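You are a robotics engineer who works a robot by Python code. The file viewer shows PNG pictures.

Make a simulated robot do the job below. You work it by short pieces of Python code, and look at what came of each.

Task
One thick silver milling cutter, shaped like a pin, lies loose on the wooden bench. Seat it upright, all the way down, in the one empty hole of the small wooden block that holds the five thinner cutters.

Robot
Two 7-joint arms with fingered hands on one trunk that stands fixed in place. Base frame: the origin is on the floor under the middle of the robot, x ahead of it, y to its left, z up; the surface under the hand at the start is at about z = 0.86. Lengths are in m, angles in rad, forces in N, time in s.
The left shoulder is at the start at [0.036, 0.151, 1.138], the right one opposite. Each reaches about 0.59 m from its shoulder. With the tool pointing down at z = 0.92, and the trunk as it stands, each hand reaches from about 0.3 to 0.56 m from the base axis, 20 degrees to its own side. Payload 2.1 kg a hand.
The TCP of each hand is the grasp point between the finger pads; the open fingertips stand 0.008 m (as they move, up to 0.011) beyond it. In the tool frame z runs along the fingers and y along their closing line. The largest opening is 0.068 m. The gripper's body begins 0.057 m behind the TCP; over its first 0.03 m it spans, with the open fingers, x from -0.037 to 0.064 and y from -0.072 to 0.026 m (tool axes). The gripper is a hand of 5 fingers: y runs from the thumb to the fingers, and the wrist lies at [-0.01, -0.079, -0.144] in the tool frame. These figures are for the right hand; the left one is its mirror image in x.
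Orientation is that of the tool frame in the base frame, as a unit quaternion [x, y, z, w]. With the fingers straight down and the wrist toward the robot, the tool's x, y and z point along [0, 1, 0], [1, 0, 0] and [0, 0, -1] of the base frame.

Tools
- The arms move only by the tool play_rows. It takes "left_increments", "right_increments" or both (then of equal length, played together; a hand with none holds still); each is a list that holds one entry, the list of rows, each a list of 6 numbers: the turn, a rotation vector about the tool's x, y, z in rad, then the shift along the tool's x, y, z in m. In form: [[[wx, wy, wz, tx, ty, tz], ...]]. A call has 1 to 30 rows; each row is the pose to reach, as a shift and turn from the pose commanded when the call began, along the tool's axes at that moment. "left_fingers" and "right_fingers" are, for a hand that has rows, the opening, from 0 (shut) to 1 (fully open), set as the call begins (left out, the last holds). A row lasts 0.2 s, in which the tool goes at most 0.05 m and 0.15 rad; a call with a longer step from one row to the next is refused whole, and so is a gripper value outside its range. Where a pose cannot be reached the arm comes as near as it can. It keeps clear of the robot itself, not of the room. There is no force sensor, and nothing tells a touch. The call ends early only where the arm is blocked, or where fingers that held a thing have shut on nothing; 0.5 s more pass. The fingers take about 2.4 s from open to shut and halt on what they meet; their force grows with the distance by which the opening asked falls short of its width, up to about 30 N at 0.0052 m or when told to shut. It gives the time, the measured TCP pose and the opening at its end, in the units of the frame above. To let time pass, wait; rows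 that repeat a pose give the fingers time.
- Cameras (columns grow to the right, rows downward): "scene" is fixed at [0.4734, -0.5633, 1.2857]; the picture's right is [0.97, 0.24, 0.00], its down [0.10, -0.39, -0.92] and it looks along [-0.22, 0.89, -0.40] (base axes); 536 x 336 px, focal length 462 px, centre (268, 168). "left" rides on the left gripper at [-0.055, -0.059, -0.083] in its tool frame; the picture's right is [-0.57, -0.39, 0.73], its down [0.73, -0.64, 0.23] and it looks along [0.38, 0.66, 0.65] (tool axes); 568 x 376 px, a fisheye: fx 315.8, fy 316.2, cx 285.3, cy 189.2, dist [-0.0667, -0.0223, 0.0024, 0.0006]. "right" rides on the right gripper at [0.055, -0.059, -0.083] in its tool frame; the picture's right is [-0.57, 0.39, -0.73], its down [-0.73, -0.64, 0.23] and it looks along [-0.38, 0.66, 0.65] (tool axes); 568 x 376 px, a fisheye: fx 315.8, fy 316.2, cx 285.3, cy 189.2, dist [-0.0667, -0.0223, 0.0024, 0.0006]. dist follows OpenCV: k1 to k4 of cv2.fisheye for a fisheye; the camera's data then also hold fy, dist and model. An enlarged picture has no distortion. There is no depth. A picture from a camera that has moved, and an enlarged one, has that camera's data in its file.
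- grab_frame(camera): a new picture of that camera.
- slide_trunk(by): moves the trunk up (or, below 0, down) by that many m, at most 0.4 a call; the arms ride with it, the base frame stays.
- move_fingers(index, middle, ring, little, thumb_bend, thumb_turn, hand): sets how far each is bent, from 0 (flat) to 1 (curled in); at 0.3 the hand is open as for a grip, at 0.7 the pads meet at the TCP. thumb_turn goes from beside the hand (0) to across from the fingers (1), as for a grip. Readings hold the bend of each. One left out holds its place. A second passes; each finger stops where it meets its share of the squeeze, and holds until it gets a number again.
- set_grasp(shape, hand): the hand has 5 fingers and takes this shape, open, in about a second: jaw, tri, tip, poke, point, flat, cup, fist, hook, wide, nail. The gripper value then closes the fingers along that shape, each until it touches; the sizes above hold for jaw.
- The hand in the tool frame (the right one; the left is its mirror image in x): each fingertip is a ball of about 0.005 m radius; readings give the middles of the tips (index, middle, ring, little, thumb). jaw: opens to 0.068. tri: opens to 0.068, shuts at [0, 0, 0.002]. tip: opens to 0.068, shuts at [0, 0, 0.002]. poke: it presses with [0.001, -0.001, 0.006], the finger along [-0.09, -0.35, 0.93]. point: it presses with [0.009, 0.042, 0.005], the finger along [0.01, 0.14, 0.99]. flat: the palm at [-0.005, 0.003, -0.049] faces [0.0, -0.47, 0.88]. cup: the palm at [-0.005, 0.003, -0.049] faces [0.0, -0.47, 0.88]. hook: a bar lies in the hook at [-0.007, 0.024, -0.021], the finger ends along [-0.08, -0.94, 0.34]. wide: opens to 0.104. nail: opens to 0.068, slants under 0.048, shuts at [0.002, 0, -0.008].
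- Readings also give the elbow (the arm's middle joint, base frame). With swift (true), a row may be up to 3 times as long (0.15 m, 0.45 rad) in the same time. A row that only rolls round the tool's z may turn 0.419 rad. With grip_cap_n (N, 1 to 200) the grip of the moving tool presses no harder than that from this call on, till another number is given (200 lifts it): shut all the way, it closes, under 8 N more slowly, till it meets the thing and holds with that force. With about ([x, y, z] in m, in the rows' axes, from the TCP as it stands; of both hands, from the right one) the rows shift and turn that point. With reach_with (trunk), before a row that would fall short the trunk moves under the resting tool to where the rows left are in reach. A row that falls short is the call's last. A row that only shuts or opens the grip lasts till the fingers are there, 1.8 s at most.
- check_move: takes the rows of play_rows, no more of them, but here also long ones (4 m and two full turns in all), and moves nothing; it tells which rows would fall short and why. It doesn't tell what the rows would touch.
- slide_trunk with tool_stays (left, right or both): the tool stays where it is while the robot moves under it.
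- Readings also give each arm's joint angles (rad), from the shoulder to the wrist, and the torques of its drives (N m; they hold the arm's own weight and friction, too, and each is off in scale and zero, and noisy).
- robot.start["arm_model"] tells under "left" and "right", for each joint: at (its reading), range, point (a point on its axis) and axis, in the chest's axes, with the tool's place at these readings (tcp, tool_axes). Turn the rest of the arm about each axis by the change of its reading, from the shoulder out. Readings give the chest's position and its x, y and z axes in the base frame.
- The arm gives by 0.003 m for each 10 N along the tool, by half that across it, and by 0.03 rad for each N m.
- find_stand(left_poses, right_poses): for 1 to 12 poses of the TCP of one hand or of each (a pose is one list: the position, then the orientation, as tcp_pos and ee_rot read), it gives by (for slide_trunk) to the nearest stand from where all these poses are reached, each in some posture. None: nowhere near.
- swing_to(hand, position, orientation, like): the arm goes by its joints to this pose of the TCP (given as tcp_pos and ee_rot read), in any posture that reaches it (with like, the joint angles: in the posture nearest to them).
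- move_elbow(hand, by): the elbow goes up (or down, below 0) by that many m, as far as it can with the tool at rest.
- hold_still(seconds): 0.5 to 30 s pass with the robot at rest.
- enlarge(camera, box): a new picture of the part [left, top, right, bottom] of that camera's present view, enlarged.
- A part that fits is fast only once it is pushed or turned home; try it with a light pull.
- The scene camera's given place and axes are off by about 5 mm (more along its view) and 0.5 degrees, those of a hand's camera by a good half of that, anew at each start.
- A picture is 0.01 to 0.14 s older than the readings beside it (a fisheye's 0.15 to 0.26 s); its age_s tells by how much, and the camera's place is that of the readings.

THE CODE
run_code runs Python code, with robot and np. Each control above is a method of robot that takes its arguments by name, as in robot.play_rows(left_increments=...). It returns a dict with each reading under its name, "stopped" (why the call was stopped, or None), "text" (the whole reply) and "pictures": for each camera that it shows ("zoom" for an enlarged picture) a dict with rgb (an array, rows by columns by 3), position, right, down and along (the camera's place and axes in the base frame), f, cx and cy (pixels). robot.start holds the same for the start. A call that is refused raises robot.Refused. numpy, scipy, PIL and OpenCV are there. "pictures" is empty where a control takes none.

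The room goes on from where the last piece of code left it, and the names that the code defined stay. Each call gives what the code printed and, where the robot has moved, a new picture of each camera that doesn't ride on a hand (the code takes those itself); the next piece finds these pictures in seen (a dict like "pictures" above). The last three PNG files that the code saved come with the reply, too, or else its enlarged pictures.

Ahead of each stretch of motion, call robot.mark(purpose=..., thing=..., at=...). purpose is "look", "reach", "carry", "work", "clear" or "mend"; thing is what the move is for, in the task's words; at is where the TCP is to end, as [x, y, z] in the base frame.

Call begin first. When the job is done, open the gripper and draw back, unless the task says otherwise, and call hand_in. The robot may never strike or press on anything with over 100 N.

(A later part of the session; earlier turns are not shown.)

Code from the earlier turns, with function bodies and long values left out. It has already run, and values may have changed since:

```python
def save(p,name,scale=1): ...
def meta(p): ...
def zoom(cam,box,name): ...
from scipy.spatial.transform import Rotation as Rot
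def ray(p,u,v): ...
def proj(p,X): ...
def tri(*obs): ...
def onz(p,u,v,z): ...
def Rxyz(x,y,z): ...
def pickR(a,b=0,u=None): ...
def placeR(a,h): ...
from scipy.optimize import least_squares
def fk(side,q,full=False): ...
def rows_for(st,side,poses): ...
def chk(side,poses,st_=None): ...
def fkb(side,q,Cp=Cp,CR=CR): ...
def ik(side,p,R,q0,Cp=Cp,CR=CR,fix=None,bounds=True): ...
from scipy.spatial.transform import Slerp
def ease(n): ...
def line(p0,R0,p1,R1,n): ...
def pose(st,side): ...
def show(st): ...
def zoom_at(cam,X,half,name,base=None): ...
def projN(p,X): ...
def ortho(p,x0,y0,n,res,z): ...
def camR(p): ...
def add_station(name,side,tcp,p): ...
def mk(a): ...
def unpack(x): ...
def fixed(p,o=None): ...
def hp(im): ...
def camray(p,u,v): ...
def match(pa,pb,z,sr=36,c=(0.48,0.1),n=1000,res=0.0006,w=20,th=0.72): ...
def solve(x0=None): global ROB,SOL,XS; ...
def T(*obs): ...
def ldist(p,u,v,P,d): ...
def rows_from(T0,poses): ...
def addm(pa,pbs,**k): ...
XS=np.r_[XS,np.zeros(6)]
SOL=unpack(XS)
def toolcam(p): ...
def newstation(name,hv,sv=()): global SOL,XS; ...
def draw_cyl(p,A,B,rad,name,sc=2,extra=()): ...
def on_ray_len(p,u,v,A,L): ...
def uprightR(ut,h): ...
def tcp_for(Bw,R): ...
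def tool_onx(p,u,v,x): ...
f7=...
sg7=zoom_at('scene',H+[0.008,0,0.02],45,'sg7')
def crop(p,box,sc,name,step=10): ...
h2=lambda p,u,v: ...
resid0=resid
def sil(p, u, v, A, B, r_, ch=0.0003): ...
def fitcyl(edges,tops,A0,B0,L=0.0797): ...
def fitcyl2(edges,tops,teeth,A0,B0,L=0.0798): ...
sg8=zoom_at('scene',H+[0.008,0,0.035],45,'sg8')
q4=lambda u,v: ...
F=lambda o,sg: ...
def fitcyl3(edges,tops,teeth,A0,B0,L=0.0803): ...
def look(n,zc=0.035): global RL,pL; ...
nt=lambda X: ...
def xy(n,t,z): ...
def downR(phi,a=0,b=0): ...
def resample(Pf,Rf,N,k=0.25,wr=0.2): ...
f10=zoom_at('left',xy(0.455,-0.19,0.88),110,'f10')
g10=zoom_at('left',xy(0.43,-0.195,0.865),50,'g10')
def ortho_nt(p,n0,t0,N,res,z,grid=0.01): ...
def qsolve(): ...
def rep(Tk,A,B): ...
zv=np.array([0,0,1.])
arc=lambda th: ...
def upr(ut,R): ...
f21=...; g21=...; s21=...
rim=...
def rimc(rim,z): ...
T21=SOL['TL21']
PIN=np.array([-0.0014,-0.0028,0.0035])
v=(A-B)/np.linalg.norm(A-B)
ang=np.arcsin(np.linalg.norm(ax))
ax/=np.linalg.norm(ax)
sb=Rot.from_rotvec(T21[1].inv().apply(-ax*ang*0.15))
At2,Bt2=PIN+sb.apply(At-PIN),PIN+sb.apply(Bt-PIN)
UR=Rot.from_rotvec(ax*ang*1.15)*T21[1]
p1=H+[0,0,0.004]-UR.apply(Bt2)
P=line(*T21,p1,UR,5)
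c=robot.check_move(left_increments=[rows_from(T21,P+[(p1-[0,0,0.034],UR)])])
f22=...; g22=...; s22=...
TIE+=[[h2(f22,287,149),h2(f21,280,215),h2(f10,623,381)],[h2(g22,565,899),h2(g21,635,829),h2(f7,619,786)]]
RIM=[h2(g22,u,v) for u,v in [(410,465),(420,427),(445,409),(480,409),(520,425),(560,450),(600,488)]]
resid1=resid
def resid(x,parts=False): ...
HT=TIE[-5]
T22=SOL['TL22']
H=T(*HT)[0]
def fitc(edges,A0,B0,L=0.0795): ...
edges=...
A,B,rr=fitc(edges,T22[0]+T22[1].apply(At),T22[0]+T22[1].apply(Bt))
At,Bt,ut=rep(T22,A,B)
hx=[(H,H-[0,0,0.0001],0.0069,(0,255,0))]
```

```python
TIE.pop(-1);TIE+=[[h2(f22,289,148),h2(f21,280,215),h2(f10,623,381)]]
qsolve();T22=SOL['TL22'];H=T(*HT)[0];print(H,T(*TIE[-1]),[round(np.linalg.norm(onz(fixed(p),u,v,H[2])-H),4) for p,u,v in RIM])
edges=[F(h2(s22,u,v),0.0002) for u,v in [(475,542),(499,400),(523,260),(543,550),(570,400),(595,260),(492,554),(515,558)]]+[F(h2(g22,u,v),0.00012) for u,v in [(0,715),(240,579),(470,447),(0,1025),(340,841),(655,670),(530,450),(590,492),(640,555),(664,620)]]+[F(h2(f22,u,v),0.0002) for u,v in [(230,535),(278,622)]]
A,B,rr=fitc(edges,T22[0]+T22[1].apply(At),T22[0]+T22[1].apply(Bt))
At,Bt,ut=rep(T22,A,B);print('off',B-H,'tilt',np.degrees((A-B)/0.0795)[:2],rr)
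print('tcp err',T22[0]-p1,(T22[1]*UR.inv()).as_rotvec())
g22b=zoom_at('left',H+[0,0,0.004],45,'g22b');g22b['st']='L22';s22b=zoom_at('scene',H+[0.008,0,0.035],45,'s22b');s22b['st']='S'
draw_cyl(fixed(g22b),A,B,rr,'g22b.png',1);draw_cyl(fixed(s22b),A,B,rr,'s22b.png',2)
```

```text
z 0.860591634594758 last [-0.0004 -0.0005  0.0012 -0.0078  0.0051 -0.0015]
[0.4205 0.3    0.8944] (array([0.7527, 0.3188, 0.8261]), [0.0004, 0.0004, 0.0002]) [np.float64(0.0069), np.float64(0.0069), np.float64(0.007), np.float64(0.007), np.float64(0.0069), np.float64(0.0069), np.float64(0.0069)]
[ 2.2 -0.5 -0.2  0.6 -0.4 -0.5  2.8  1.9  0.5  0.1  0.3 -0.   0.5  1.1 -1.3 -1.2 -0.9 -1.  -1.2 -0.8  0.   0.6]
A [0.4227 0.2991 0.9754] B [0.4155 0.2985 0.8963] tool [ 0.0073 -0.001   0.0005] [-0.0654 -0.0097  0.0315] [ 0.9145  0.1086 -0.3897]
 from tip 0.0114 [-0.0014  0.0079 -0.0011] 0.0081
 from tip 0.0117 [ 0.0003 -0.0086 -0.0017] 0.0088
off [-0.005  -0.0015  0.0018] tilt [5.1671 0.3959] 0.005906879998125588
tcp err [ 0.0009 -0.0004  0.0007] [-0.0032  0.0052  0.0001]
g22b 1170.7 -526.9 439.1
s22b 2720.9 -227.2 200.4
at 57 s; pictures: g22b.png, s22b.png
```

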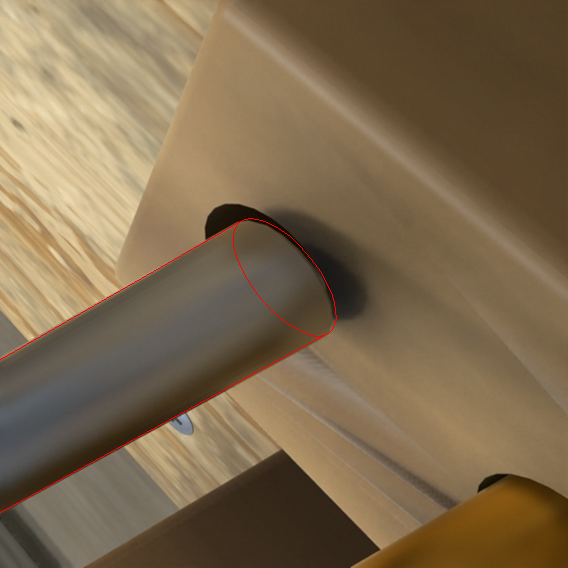

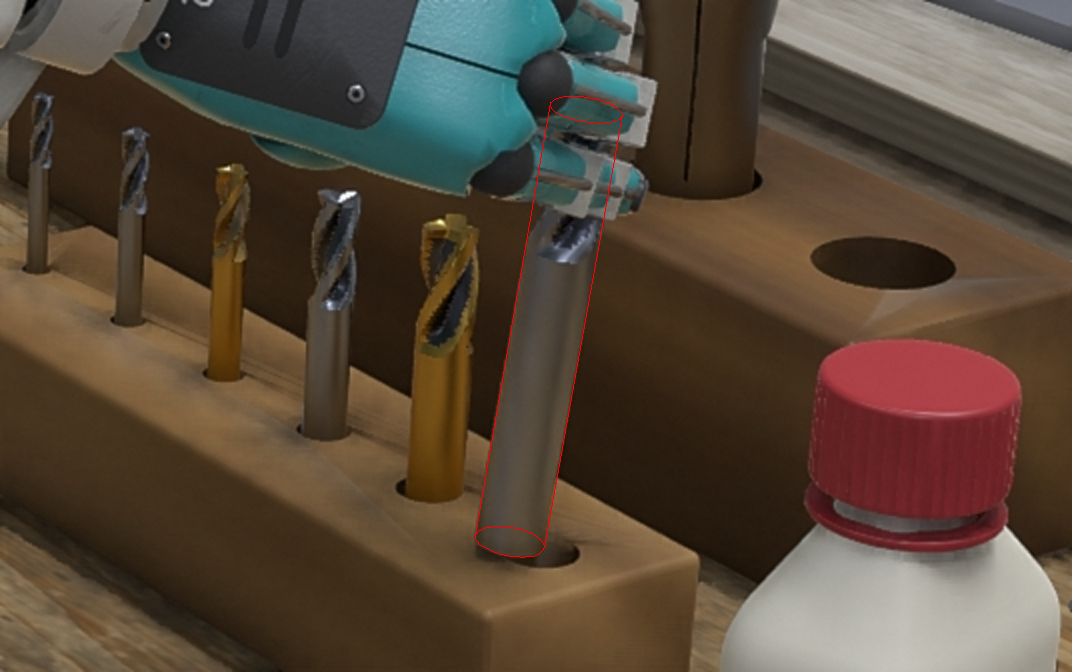

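```python
d=H-B+[0,0,0.0022]
Rn=Rot.from_rotvec([0,-np.radians(2.0),0])*T22[1];pn=B+d-Rn.apply(Bt)
st=robot.play_rows(left_increments=[rows_from(T22,line(*T22,pn,Rn,2))]);show(st)
pL,RL=pose(st,'left')
f23=zoom_at('left',H+[0,0,0.04],125,'f23');g23=zoom_at('left',H+[0,0,0.004],45,'g23');s23=zoom_at('scene',H+[0.008,0,0.035],45,'s23');save(s23,'s23.png',2);save(f23,'f23.png',2);save(g23,'g23.png',2)
newstation('L23',[f23,g23],[s23])
```

```text
stopped None t 57.6
left_tcp_pos [0.4256, 0.2959, 0.9679]
left_ee_rot [0.723, 0.432, 0.481, -0.244]
left_width 0.0001
left_bend [0.65, 1.0, 1.0, 1.0, 0.69, 0.99]
left_fingertips [[-0.0046, 0.0056, 0.0038], [0.005, -0.001, -0.0374], [0.017, -0.0037, -0.0419], [0.0244, -0.0035, -0.0449], [-0.0031, -0.0109, 0.0033]]
left_joint angles [0.517, 1.031, -0.632, 1.925, -0.099, -1.004, 0.054]
left_joint torques [3.5, 2.97, 2.44, 0.99, -0.38, 0.1, -0.01]
left_elbow [0.1081, 0.3309, 1.0348]
right_tcp_pos [0.3086, -0.2705, 1.1891]
chest position [0.0203, -0.0002, 1.1399]
chest axes [[0.9972, 0.0, -0.0749], [0.0, 1.0, 0.0001], [0.0749, -0.0001, 0.9972]]
trunk travel left (down, up) [-0.379, 0.525]
f23 465.2 27.8 222.5
g23 1142.3 -532.5 432.1
s23 2720.9 -227.2 200.4
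at 58 s; pictures: scene, s23.png, f23.png, g23.png
```

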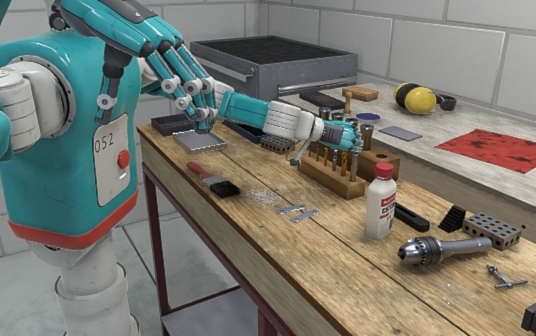

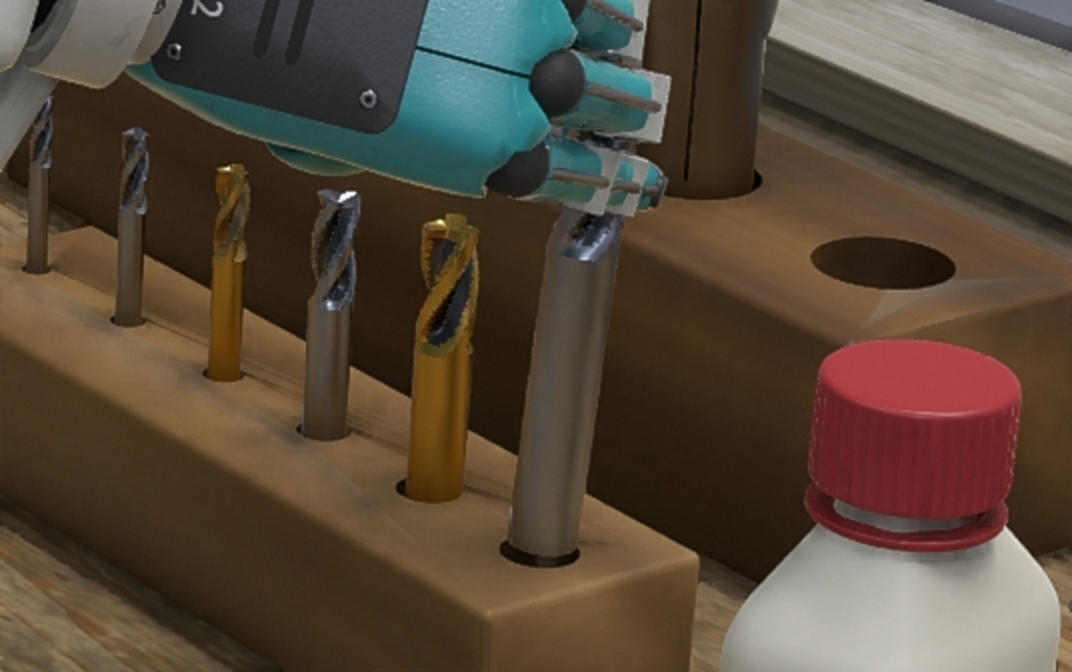

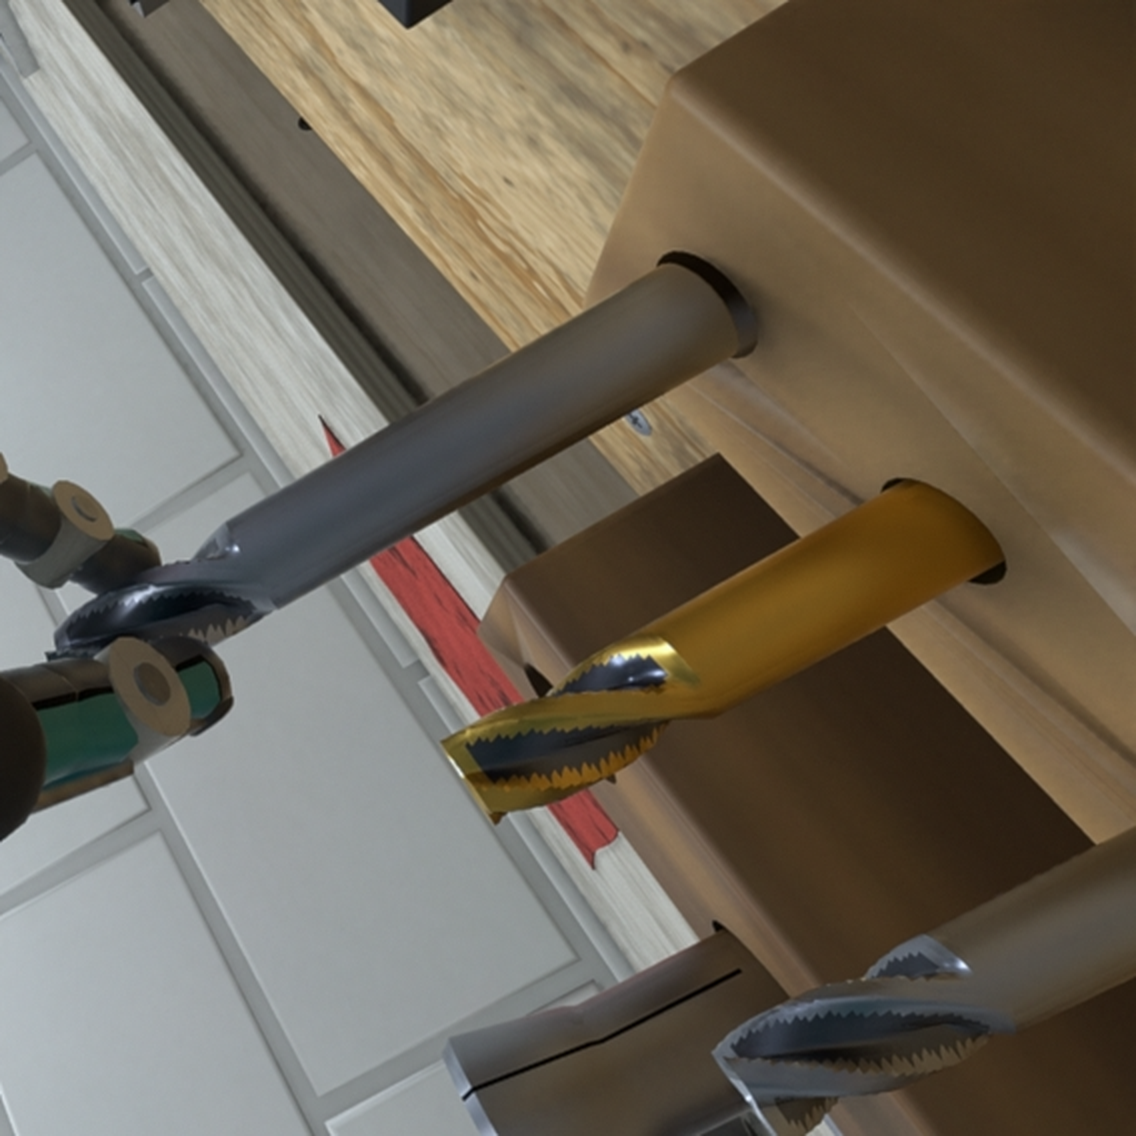

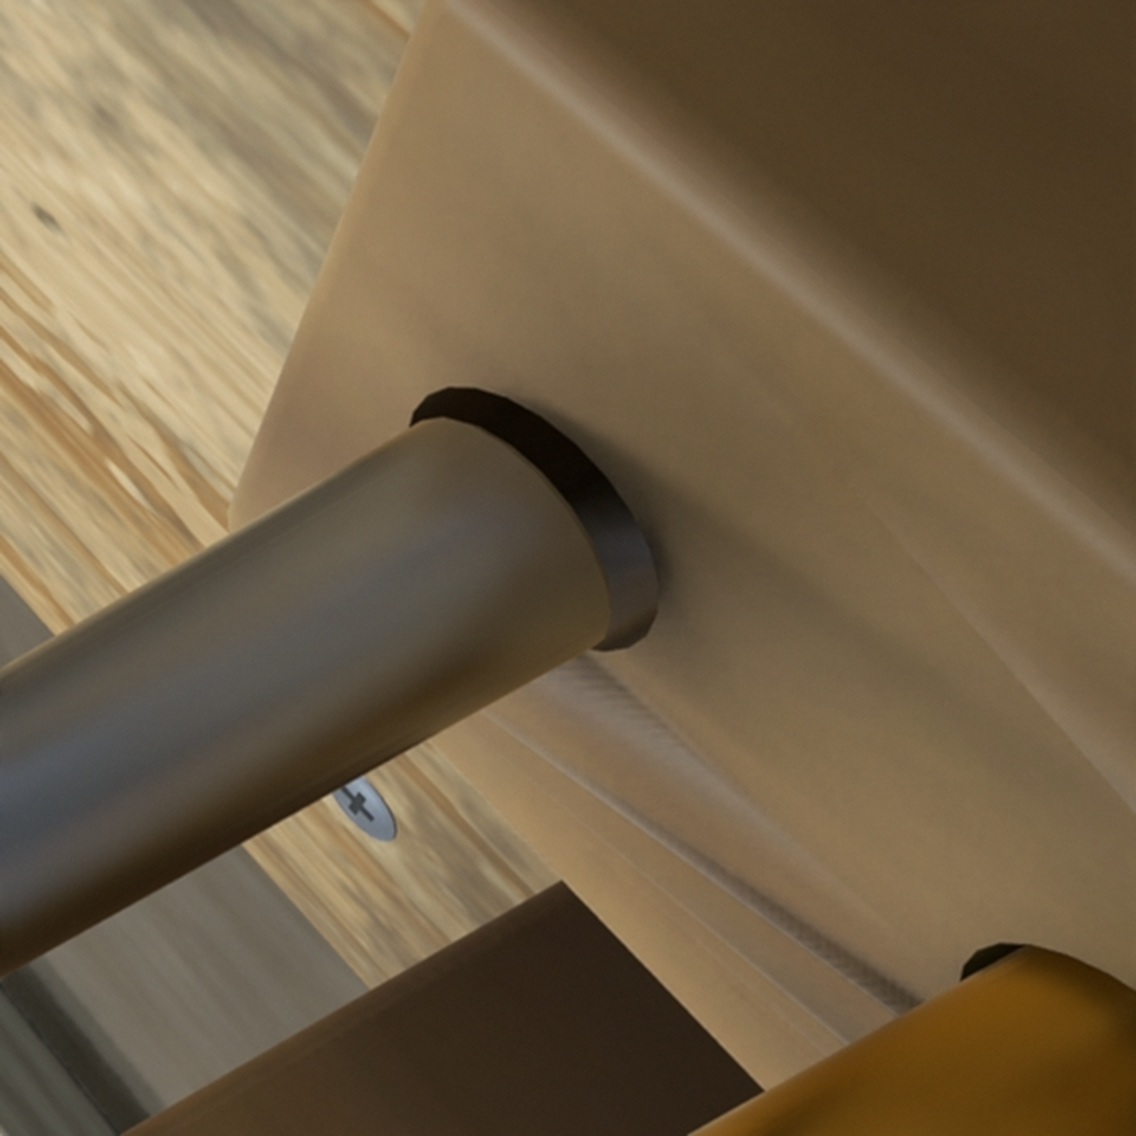

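```python
for pa in (f23,g23): addm(pa,[f21,g21,f22,g10],sr=24,c=(0.51,0.28),n=700,res=0.0003,w=24)
RIM+=[h2(g23,u,v) for u,v in [(411,420),(425,397),(450,387),(480,388),(525,407),(575,442),(620,495),(650,550),(658,595),(645,636),(610,652)]]
qsolve();T23=SOL['TL23'];H=T(*HT)[0];print(H,[round(float(np.linalg.norm(onz(fixed(p),u,v,H[2])-H)),4) for p,u,v in RIM])
edges=[F(h2(s23,u,v),0.0002) for u,v in [(509,540),(527,400),(545,260),(578,547),(598,400),(617,260),(525,552),(548,556)]]+[F(h2(g23,u,v),0.00012) for u,v in [(0,665),(230,532),(420,422),(0,978),(333,794),(600,643),(470,423),(530,463),(585,528),(610,595)]]+[F(h2(f23,u,v),0.0002) for u,v in [(226,523),(277,609)]]
A,B,rr=fitc(edges,T23[0]+T23[1].apply(At),T23[0]+T23[1].apply(Bt))
At,Bt,ut=rep(T23,A,B);print('off',B-H,'tilt',np.degrees((A-B)/0.0795)[:2],rr)
print('tcp err',T23[0]-pn,(T23[1]*Rn.inv()).as_rotvec())
g23b=zoom_at('left',H+[0,0,0.004],45,'g23b');g23b['st']='L23';s23b=zoom_at('scene',H+[0.008,0,0.035],45,'s23b');s23b['st']='S'
draw_cyl(fixed(g23b),A,B,rr,'g23b.png',1,hx);draw_cyl(fixed(s23b),A,B,rr,'s23b.png',2)
```

```text
101 35 158 84 14 14 45 11 z 0.8605991646781477 last [-0.0014  0.0007  0.0008  0.0001  0.0066 -0.0004]
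[0.4207 0.2999 0.8944] [0.0069, 0.007, 0.007, 0.007, 0.0069, 0.0069, 0.0069, 0.0068, 0.0069, 0.0069, 0.007, 0.007, 0.0071, 0.007, 0.007, 0.0069, 0.0069, 0.0069]
[-1.7 -1.2 -0.7 -0.2 -0.5 -0.9 -3.5 -4.   1.7  1.1  0.8  0.2  1.1  1.5  1.2  0.8  1.2  1.  -1.2 -0.9  0.   1.7]
A [0.4253 0.3008 0.9745] B [0.4212 0.3002 0.8952] tool [ 0.0071 -0.0009  0.0013] [-0.0657 -0.0086  0.0322] [ 0.9157  0.0974 -0.3898]
 from tip 0.0111 [-0.0016  0.0076 -0.0018] 0.0079
 from tip 0.0111 [-0.     -0.0089 -0.0023] 0.0092
off [0.0005 0.0003 0.0007] tilt [2.9657 0.461 ] 0.006022089753668489
tcp err [-0.0002 -0.0001 -0.001 ] [ 0.0049  0.0059 -0.0008]
g23b 1142.3 -532.5 432.1
s23b 2720.9 -227.2 200.4
at 58 s; pictures: g23b.png, s23b.png
```

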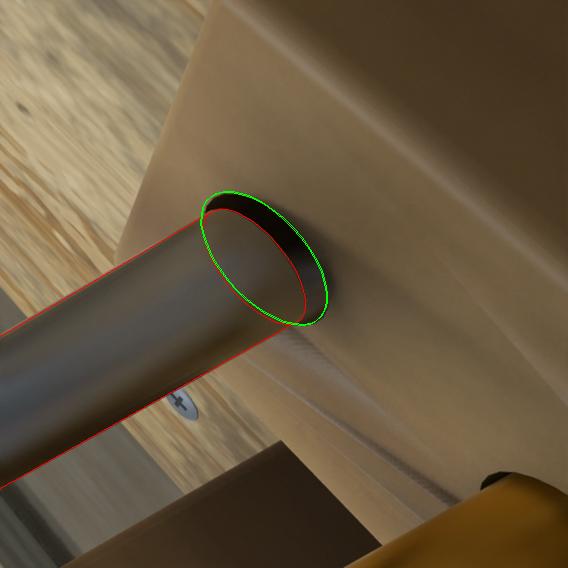

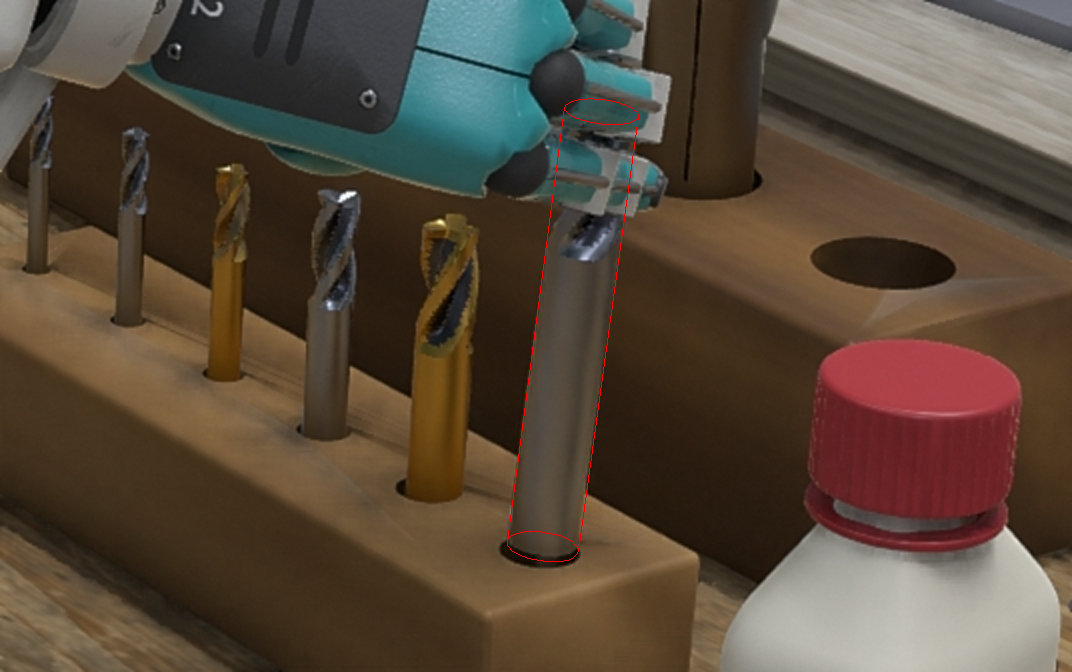

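```python
UR=upr(ut,T23[1]);sl=Slerp([0,1],Rot.concatenate([T23[1],UR]))
def ins(depth,k):
    R=sl(k);return (H+[-0.0001,-0.0001,0]-R.apply(Bt+ut*depth),R)
robot.mark(purpose='work',thing='thick silver milling cutter',at=[float(v) for v in ins(0.026,1)[0]])
P=[ins(d,k) for d,k in ((-0.0005,0),(0.0015,0.1),(0.004,0.3),(0.007,0.55),(0.010,0.8))]
st=robot.play_rows(left_increments=[rows_from(T23,P)]);show(st);Tc=P[-1];print(Tc[0])
pL,RL=pose(st,'left')
f24=zoom_at('left',H+[0,0,0.035],125,'f24');s24=zoom_at('scene',H+[0.008,0,0.035],45,'s24');save(s24,'s24.png',2)
draw_cyl(toolcam(f24),At,Bt,rr,'f24.png',2)
```

```text
stopped None t 59.1
left_tcp_pos [0.4216, 0.2964, 0.9589]
left_ee_rot [0.712, 0.436, 0.498, -0.236]
left_width 0.0004
left_bend [0.71, 1.0, 1.0, 1.0, 0.67, 1.0]
left_fingertips [[-0.0031, 0.0001, 0.0025], [0.005, -0.001, -0.0374], [0.017, -0.0037, -0.0419], [0.0244, -0.0035, -0.0449], [-0.0019, -0.0061, 0.0015]]
left_joint angles [0.452, 1.016, -0.621, 1.916, -0.215, -0.969, 0.129]
left_joint torques [3.11, 2.81, 2.11, 0.75, -0.29, 0.11, 0.01]
left_elbow [0.1031, 0.3298, 1.0252]
right_tcp_pos [0.3087, -0.2708, 1.1888]
chest position [0.0196, -0.0002, 1.1395]
chest axes [[0.9972, 0.0, -0.0746], [0.0, 1.0, 0.0004], [0.0746, -0.0004, 0.9972]]
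trunk travel left (down, up) [-0.379, 0.525]
[0.4205 0.2958 0.958 ]
f24 487.5 51.9 204.1
s24 2720.9 -227.2 200.4
at 59 s; pictures: scene, s24.png, f24.png
```

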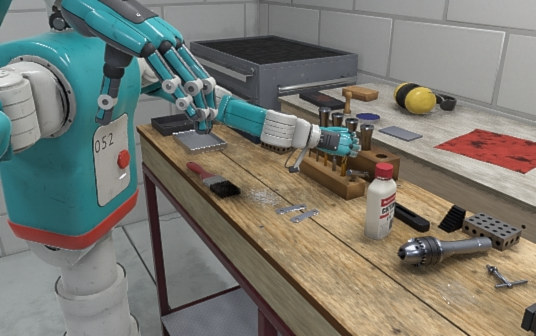

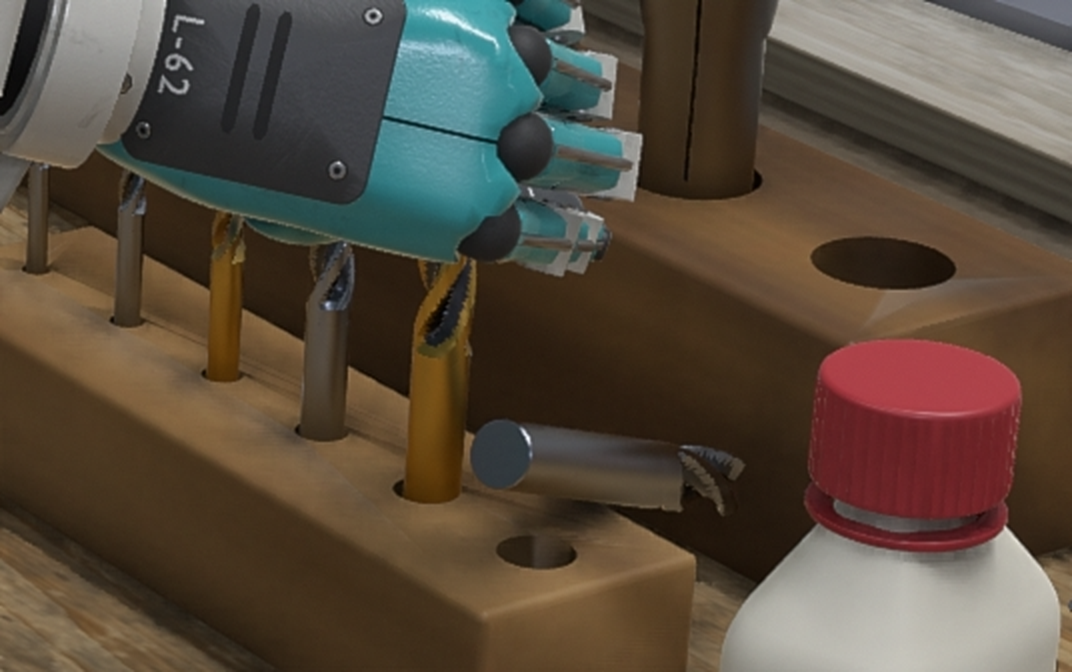

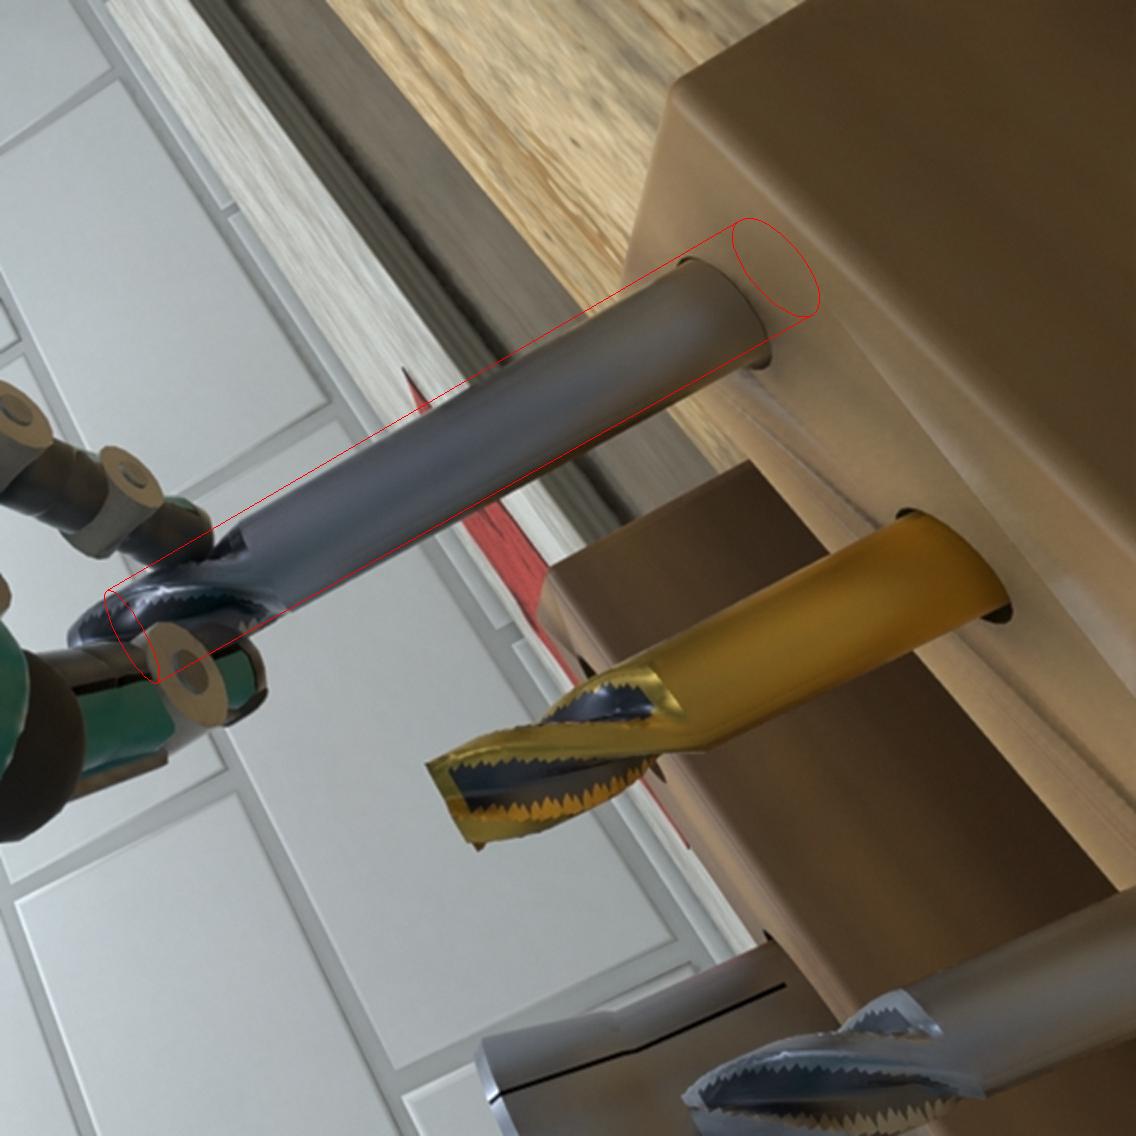

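```python
st24=st;newstation('L24',[f24],[s24])
st=robot.hold_still(seconds=1.0);print(st['clock'])
z_c=zoom_at('scene',[0.46,0.31,0.89],70,'z_c');z_c['st']='S';save(z_c,'z_c.png',2)
l24=robot.grab_frame(camera='left')['pictures']['left'];l24['st']='L24';save(l24,'l24.png',2)
g24=zoom_at('left',H,40,'g24');g24['st']='L24'
```

```text
61.0
z_c 1762.4 -106.2 122.2
g24 1434.9 -623.3 400.8
at 61 s; pictures: scene, z_c.png, l24.png, g24.png
```

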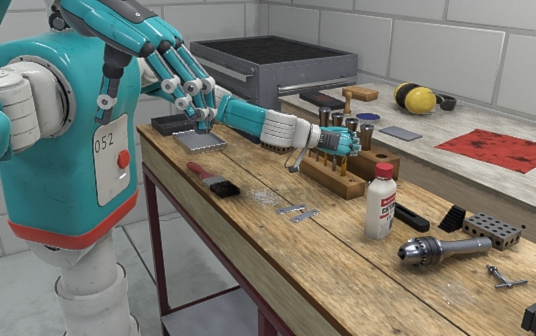

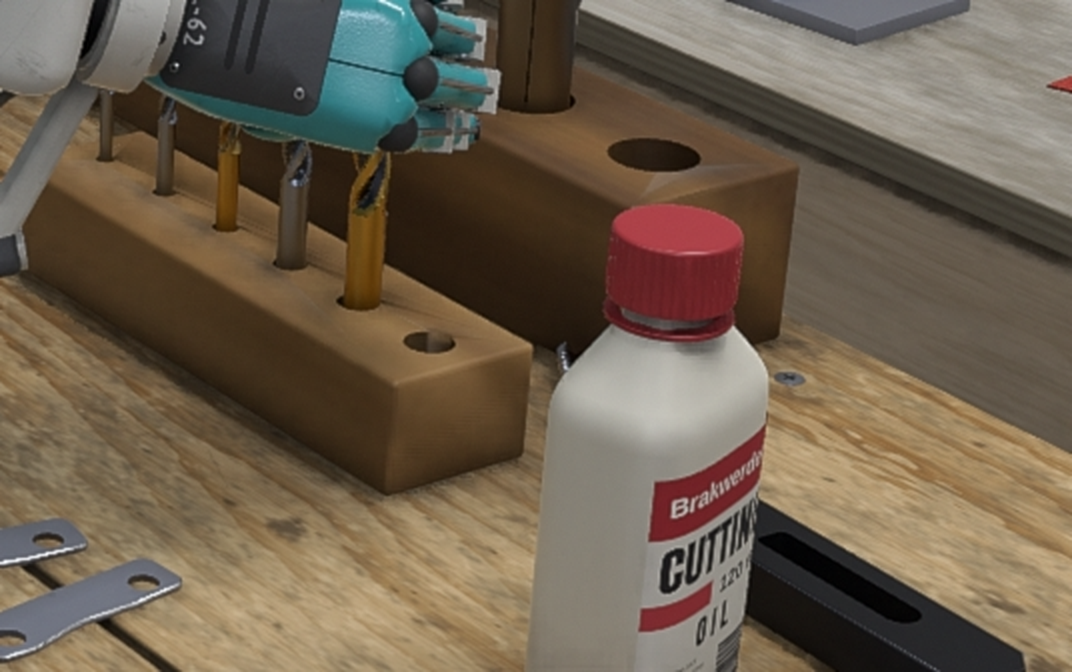

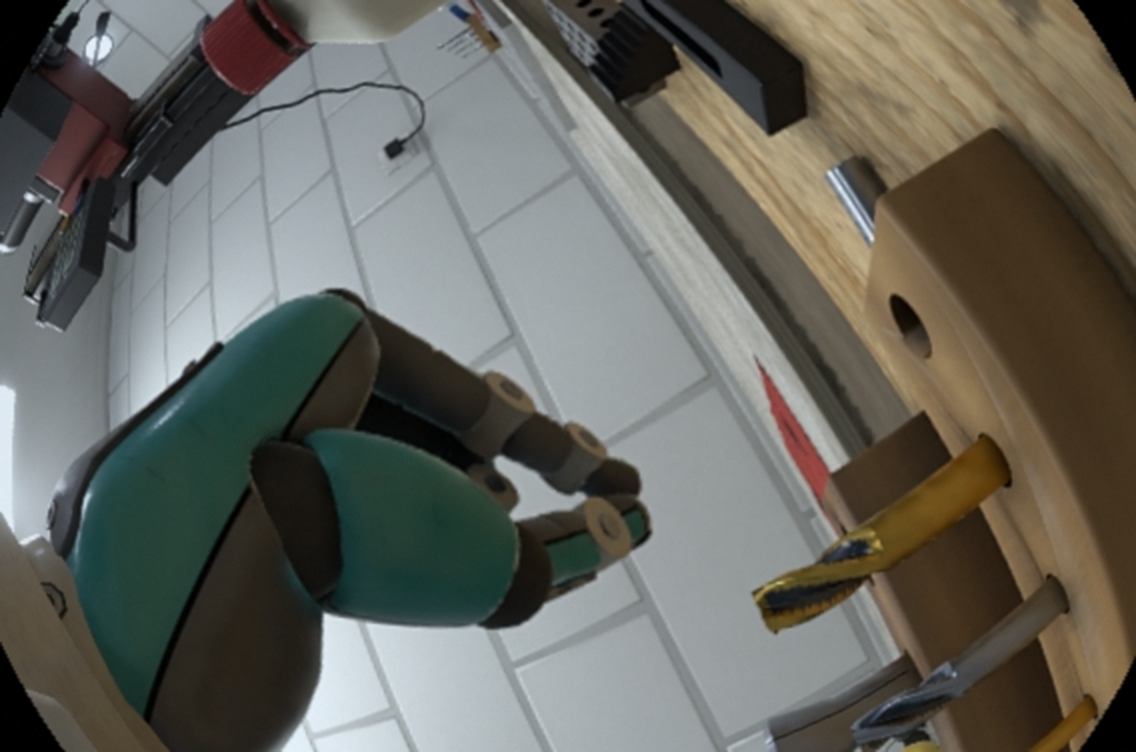

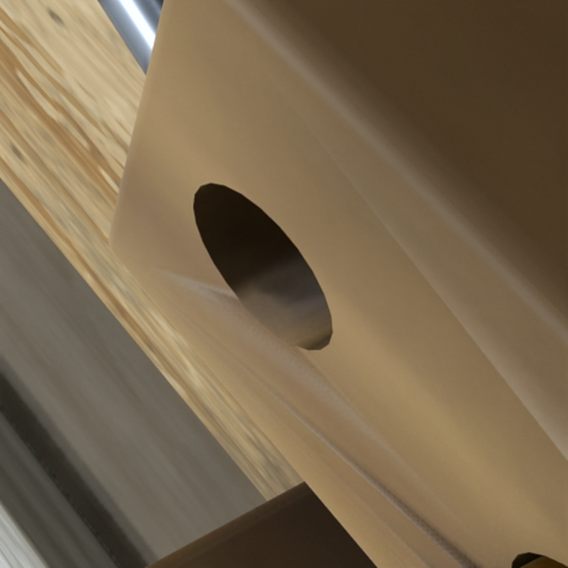

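```python
h24=zoom_at('left',xy(0.56,-0.14,0.867),45,'h24');h24['st']='L24';save(h24,'h24.png',2)
z_d=zoom_at('scene',[0.455,0.33,0.88],45,'z_d');z_d['st']='S';save(z_d,'z_d.png',2)
crop(f24,(310,100,410,200),10,'c24.png')
print(onz(*h2(fixed(s24),537,551),H[2]),onz(*h2(fixed(sg8),540,550),H[2]),H)
```

```text
h24 1306.6 -395.4 700.6
z_d 2748.9 -303.7 96.5
[0.4204 0.2996 0.8944] [0.4208 0.3001 0.8944] [0.4207 0.2999 0.8944]
at 61 s; pictures: h24.png, z_d.png, c24.png
```

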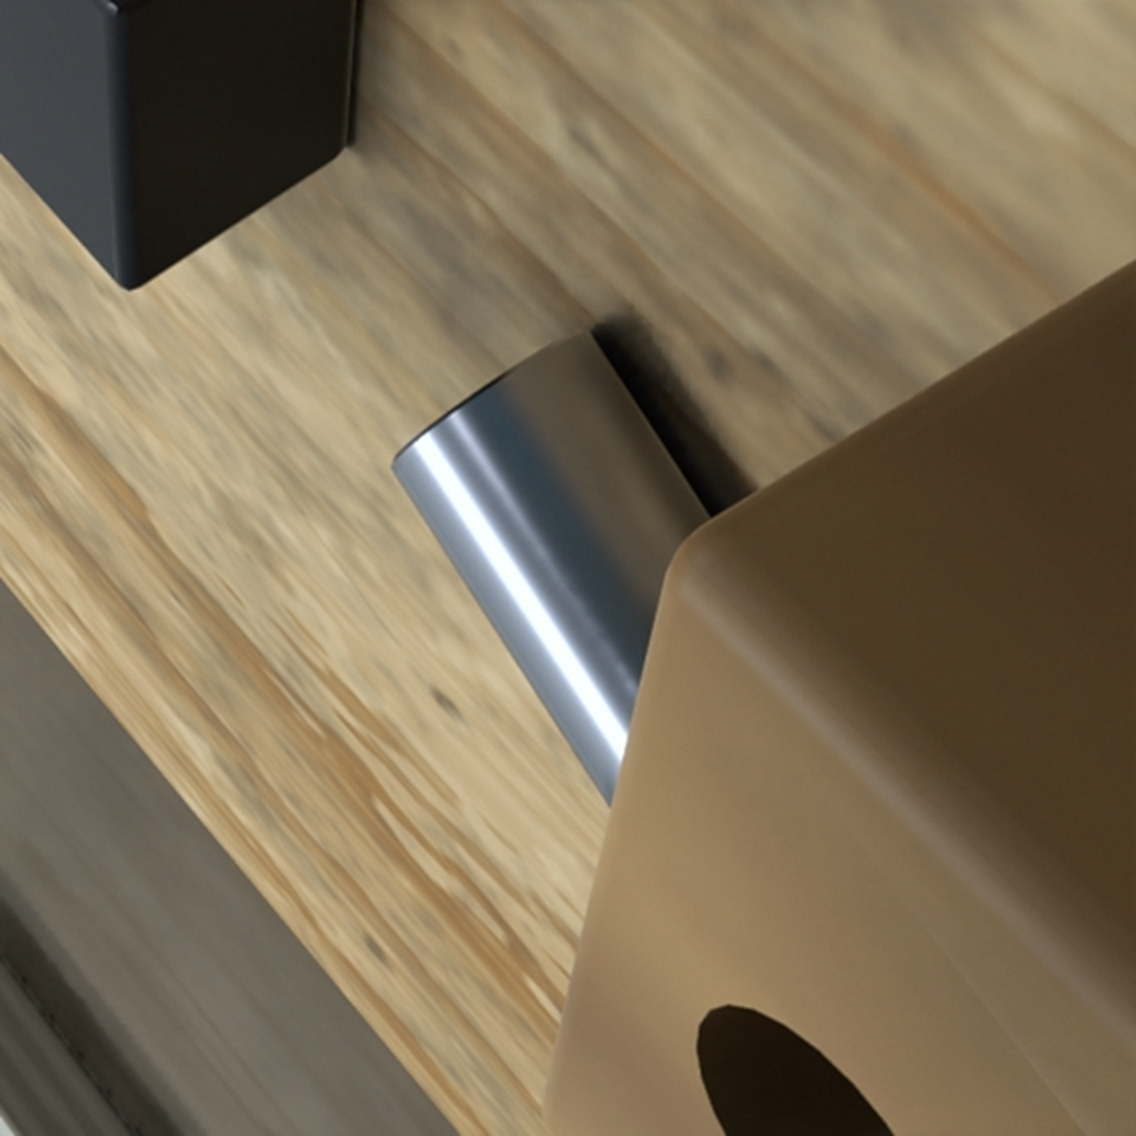

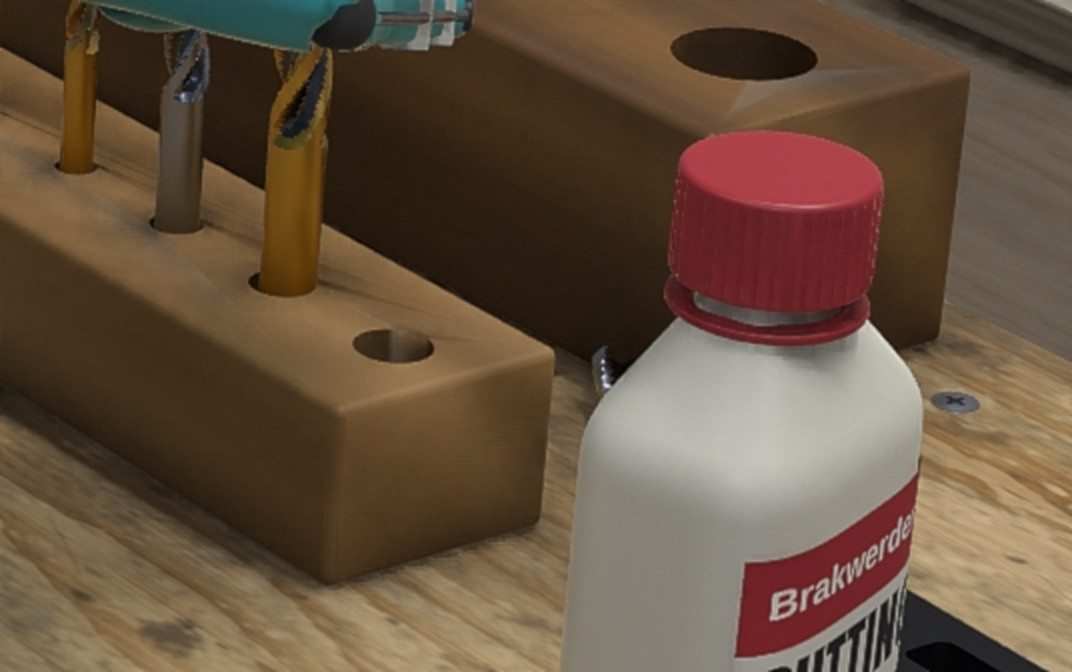

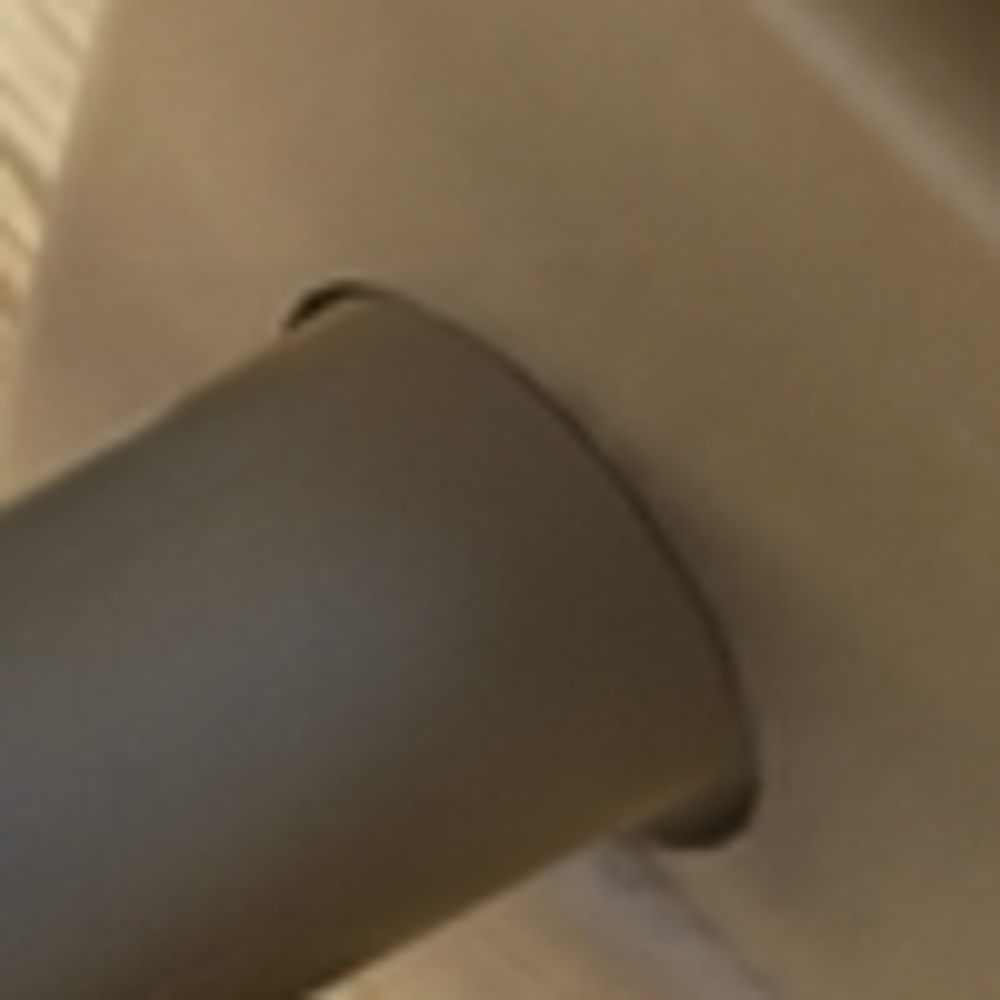

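```python
c10=lambda u,v:(f24,310+(u+0.5)/10-0.5,100+(v+0.5)/10-0.5)
rimp=[c10(*q) for q in [(283,325),(305,295),(345,281),(420,303),(520,368),(620,475),(710,600),(755,730),(757,800),(735,840),(690,850),(645,838)]]
hc,hr=rimc(rimp,H[2]);print(hc,hr)
# edge of the cutter's end, taken to lie in the top plane
cp=[c10(*q) for q in [(375,300),(420,313),(515,378),(610,485),(698,605),(738,720),(730,765)]]
X=np.array([onz(fixed(p),u,v,H[2]) for p,u,v in cp])[:,:2];o=least_squares(lambda c:(np.linalg.norm(X-c,axis=1)-0.0059*hr/0.00692)*1e3,hc[:2]);print('offset',o.x-hc[:2],o.fun)
addm(h24,[f21,g21,f22,f10,g10],sr=24,c=(0.48,0.26),n=700,res=0.0003,w=24);qsolve()
za=0.8664
e0=onz(*h2(fixed(h24),492,398),za);e1=onz(*h2(fixed(h24),678,690),za);print(nt(e0),nt(e1),np.degrees(np.arctan2(*(e1-e0)[[1,0]])))
print('tip',nt(onz(*h2(fixed(z_d),605,348),za+0.005)),nt(e0+(e1-e0)/np.linalg.norm(e1-e0)*0.0795))
print('collet block',nt(onz(*h2(fixed(f7),619,786),0.8606)),nt(onz(*h2(fixed(z_d),937,340),0.8606)),nt(T(h2(f7,765,620),h2(sg7,862,262))[0]))
print('small block',nt(onz(*h2(fixed(z_d),330,583),0.8606)),nt(onz(*h2(fixed(z_d),539,522),0.8606)))
```

```text
[0.4162 0.2982 0.8944] 0.006626575417539274
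offset [-0.0005 -0.0004] [ 0.231   0.1588 -0.0557 -0.3505  0.0767  0.21    0.1138]
43 9 44 45 43 z 0.8606127166145163 last [ 0.     -0.0007  0.      0.0003  0.0008  0.    ]
[ 0.5438 -0.1424  0.8664] [ 0.5523 -0.1241  0.8664] 109.9470756256026
tip [ 0.574  -0.0681  0.8714] [ 0.5774 -0.0704  0.8664]
collet block [ 0.5853 -0.0798  0.8606] [ 0.6453 -0.0795  0.8606] [ 0.5833 -0.0794  0.9146]
small block [ 0.4874 -0.0984  0.8606] [ 0.5328 -0.0989  0.8606]
at 61 s; pictures: none, as the robot has not moved
```

```python
T0=SOL['TL24'];R5=downR(24,10,0);p1=xy(0.550,-0.124,0.925)
c0=T0[0];c1=c0+[0.005,-0.005,0.035];c2=p1+[-0.01,0,0.06]
sl=Slerp([0,1],Rot.concatenate([T0[1],R5]));P=[]
for t in ease(14): P.append(((1-t)**3*c0+3*t*(1-t)**2*c1+3*t*t*(1-t)*c2+t**3*p1,sl(min(1,t/0.85))))
for p,R in P[1::2]: print(nt(p),nt(p+R.apply([0,-0.04,-0.05])),nt(p+R.apply([-0.055,-0.059,-0.083])),nt(p+R.apply([0.036,0.02,-0.03])))
pg=xy(0.554,-0.1205,0.869);print('cam at grasp',nt(pg+R5.apply([-0.055,-0.059,-0.083])))
c=robot.check_move(left_increments=[rows_from(T0,P+[(pg,R5)])]);print(c['text'][:250])
```

```text
[ 0.5082 -0.0915  0.9681] [ 0.4525 -0.0665  0.9872] [ 0.395  -0.0725  0.9536] [ 0.5053 -0.1071  1.0165]
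[ 0.5126 -0.0962  0.9765] [ 0.4568 -0.0767  1.0012] [ 0.3969 -0.0938  0.9769] [ 0.5183 -0.1065  1.0261]
[ 0.5209 -0.1028  0.9793] [ 0.4669 -0.0889  1.011 ] [ 0.4079 -0.1181  0.9993] [ 0.5358 -0.1054  1.028 ]
[ 0.5312 -0.1102  0.9736] [ 0.4814 -0.1008  1.0127] [ 0.4276 -0.1404  1.0153] [ 0.5539 -0.1035  1.0187]
[ 0.5408 -0.1168  0.9597] [ 0.4966 -0.11    1.0056] [ 0.4514 -0.1566  1.0216] [ 0.5686 -0.1008  0.9993]
[ 0.5471 -0.1215  0.9413] [ 0.5067 -0.1153  0.9906] [ 0.4675 -0.1644  1.0135] [ 0.5766 -0.1005  0.9771]
[ 0.55  -0.124  0.925] [ 0.5096 -0.1178  0.9742] [ 0.4703 -0.1669  0.9972] [ 0.5795 -0.1029  0.9608]
cam at grasp [ 0.4743 -0.1634  0.9412]
every row is in reach
left fingertips at the last pose, as now bent (base frame): [[0.479, 0.307, 0.866], [0.475, 0.305, 0.905], [0.469, 0.315, 0.912], [0.467, 0.321, 0.916], [0.472, 0.307, 0.867]]
at 61 s; pictures: scene
```

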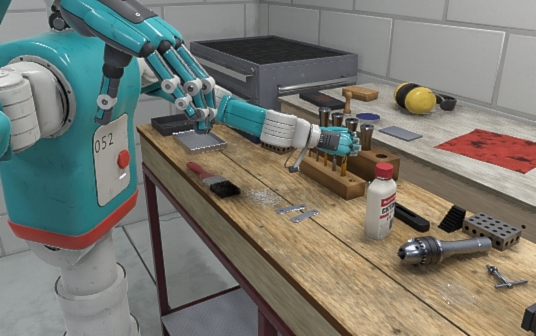

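```python
R5=downR(24,7,0);sl=Slerp([0,1],Rot.concatenate([T0[1],R5]));P=[]
for t in ease(14): P.append(((1-t)**3*c0+3*t*(1-t)**2*c1+3*t*t*(1-t)*c2+t**3*p1,sl(min(1,t/0.92))))
robot.mark(purpose='mend',thing='thick silver milling cutter',at=[float(v) for v in pg])
st=robot.play_rows(left_increments=[rows_from(T0,P)],left_fingers=0.34);show(st)
pL,RL=pose(st,'left')
f25=zoom_at('left',xy(0.56,-0.11,0.88),90,'f25');save(f25,'f25.png',2);s25=zoom_at('scene',xy(0.5,-0.15,0.95),80,'s25')
newstation('L25',[f25],[s25])
```

```text
stopped None t 64.2
left_tcp_pos [0.477, 0.3012, 0.9244]
left_ee_rot [0.543, 0.837, 0.034, -0.049]
left_width 0.0254
left_bend [0.56, 0.93, 0.95, 0.97, 0.54, 1.0]
left_fingertips [[-0.0006, 0.0164, 0.0034], [0.0048, -0.0021, -0.0315], [0.0158, -0.0049, -0.036], [0.0238, -0.0052, -0.0414], [0.0002, -0.017, 0.002]]
left_joint angles [0.967, 0.504, -0.332, 1.04, 0.239, -1.288, 0.384]
left_joint torques [5.59, 1.67, 0.97, 1.94, -0.09, 0.21, -0.04]
left_elbow [0.2027, 0.2496, 1.035]
right_tcp_pos [0.3086, -0.271, 1.189]
chest position [0.0196, -0.0017, 1.1393]
chest axes [[0.9971, 0.0, -0.0756], [0.0, 1.0, 0.0005], [0.0756, -0.0005, 0.9971]]
trunk travel left (down, up) [-0.379, 0.525]
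f25 770.5 69.0 32.9
s25 1535.5 -61.3 179.6
at 64 s; pictures: scene, f25.png, s25.png
```

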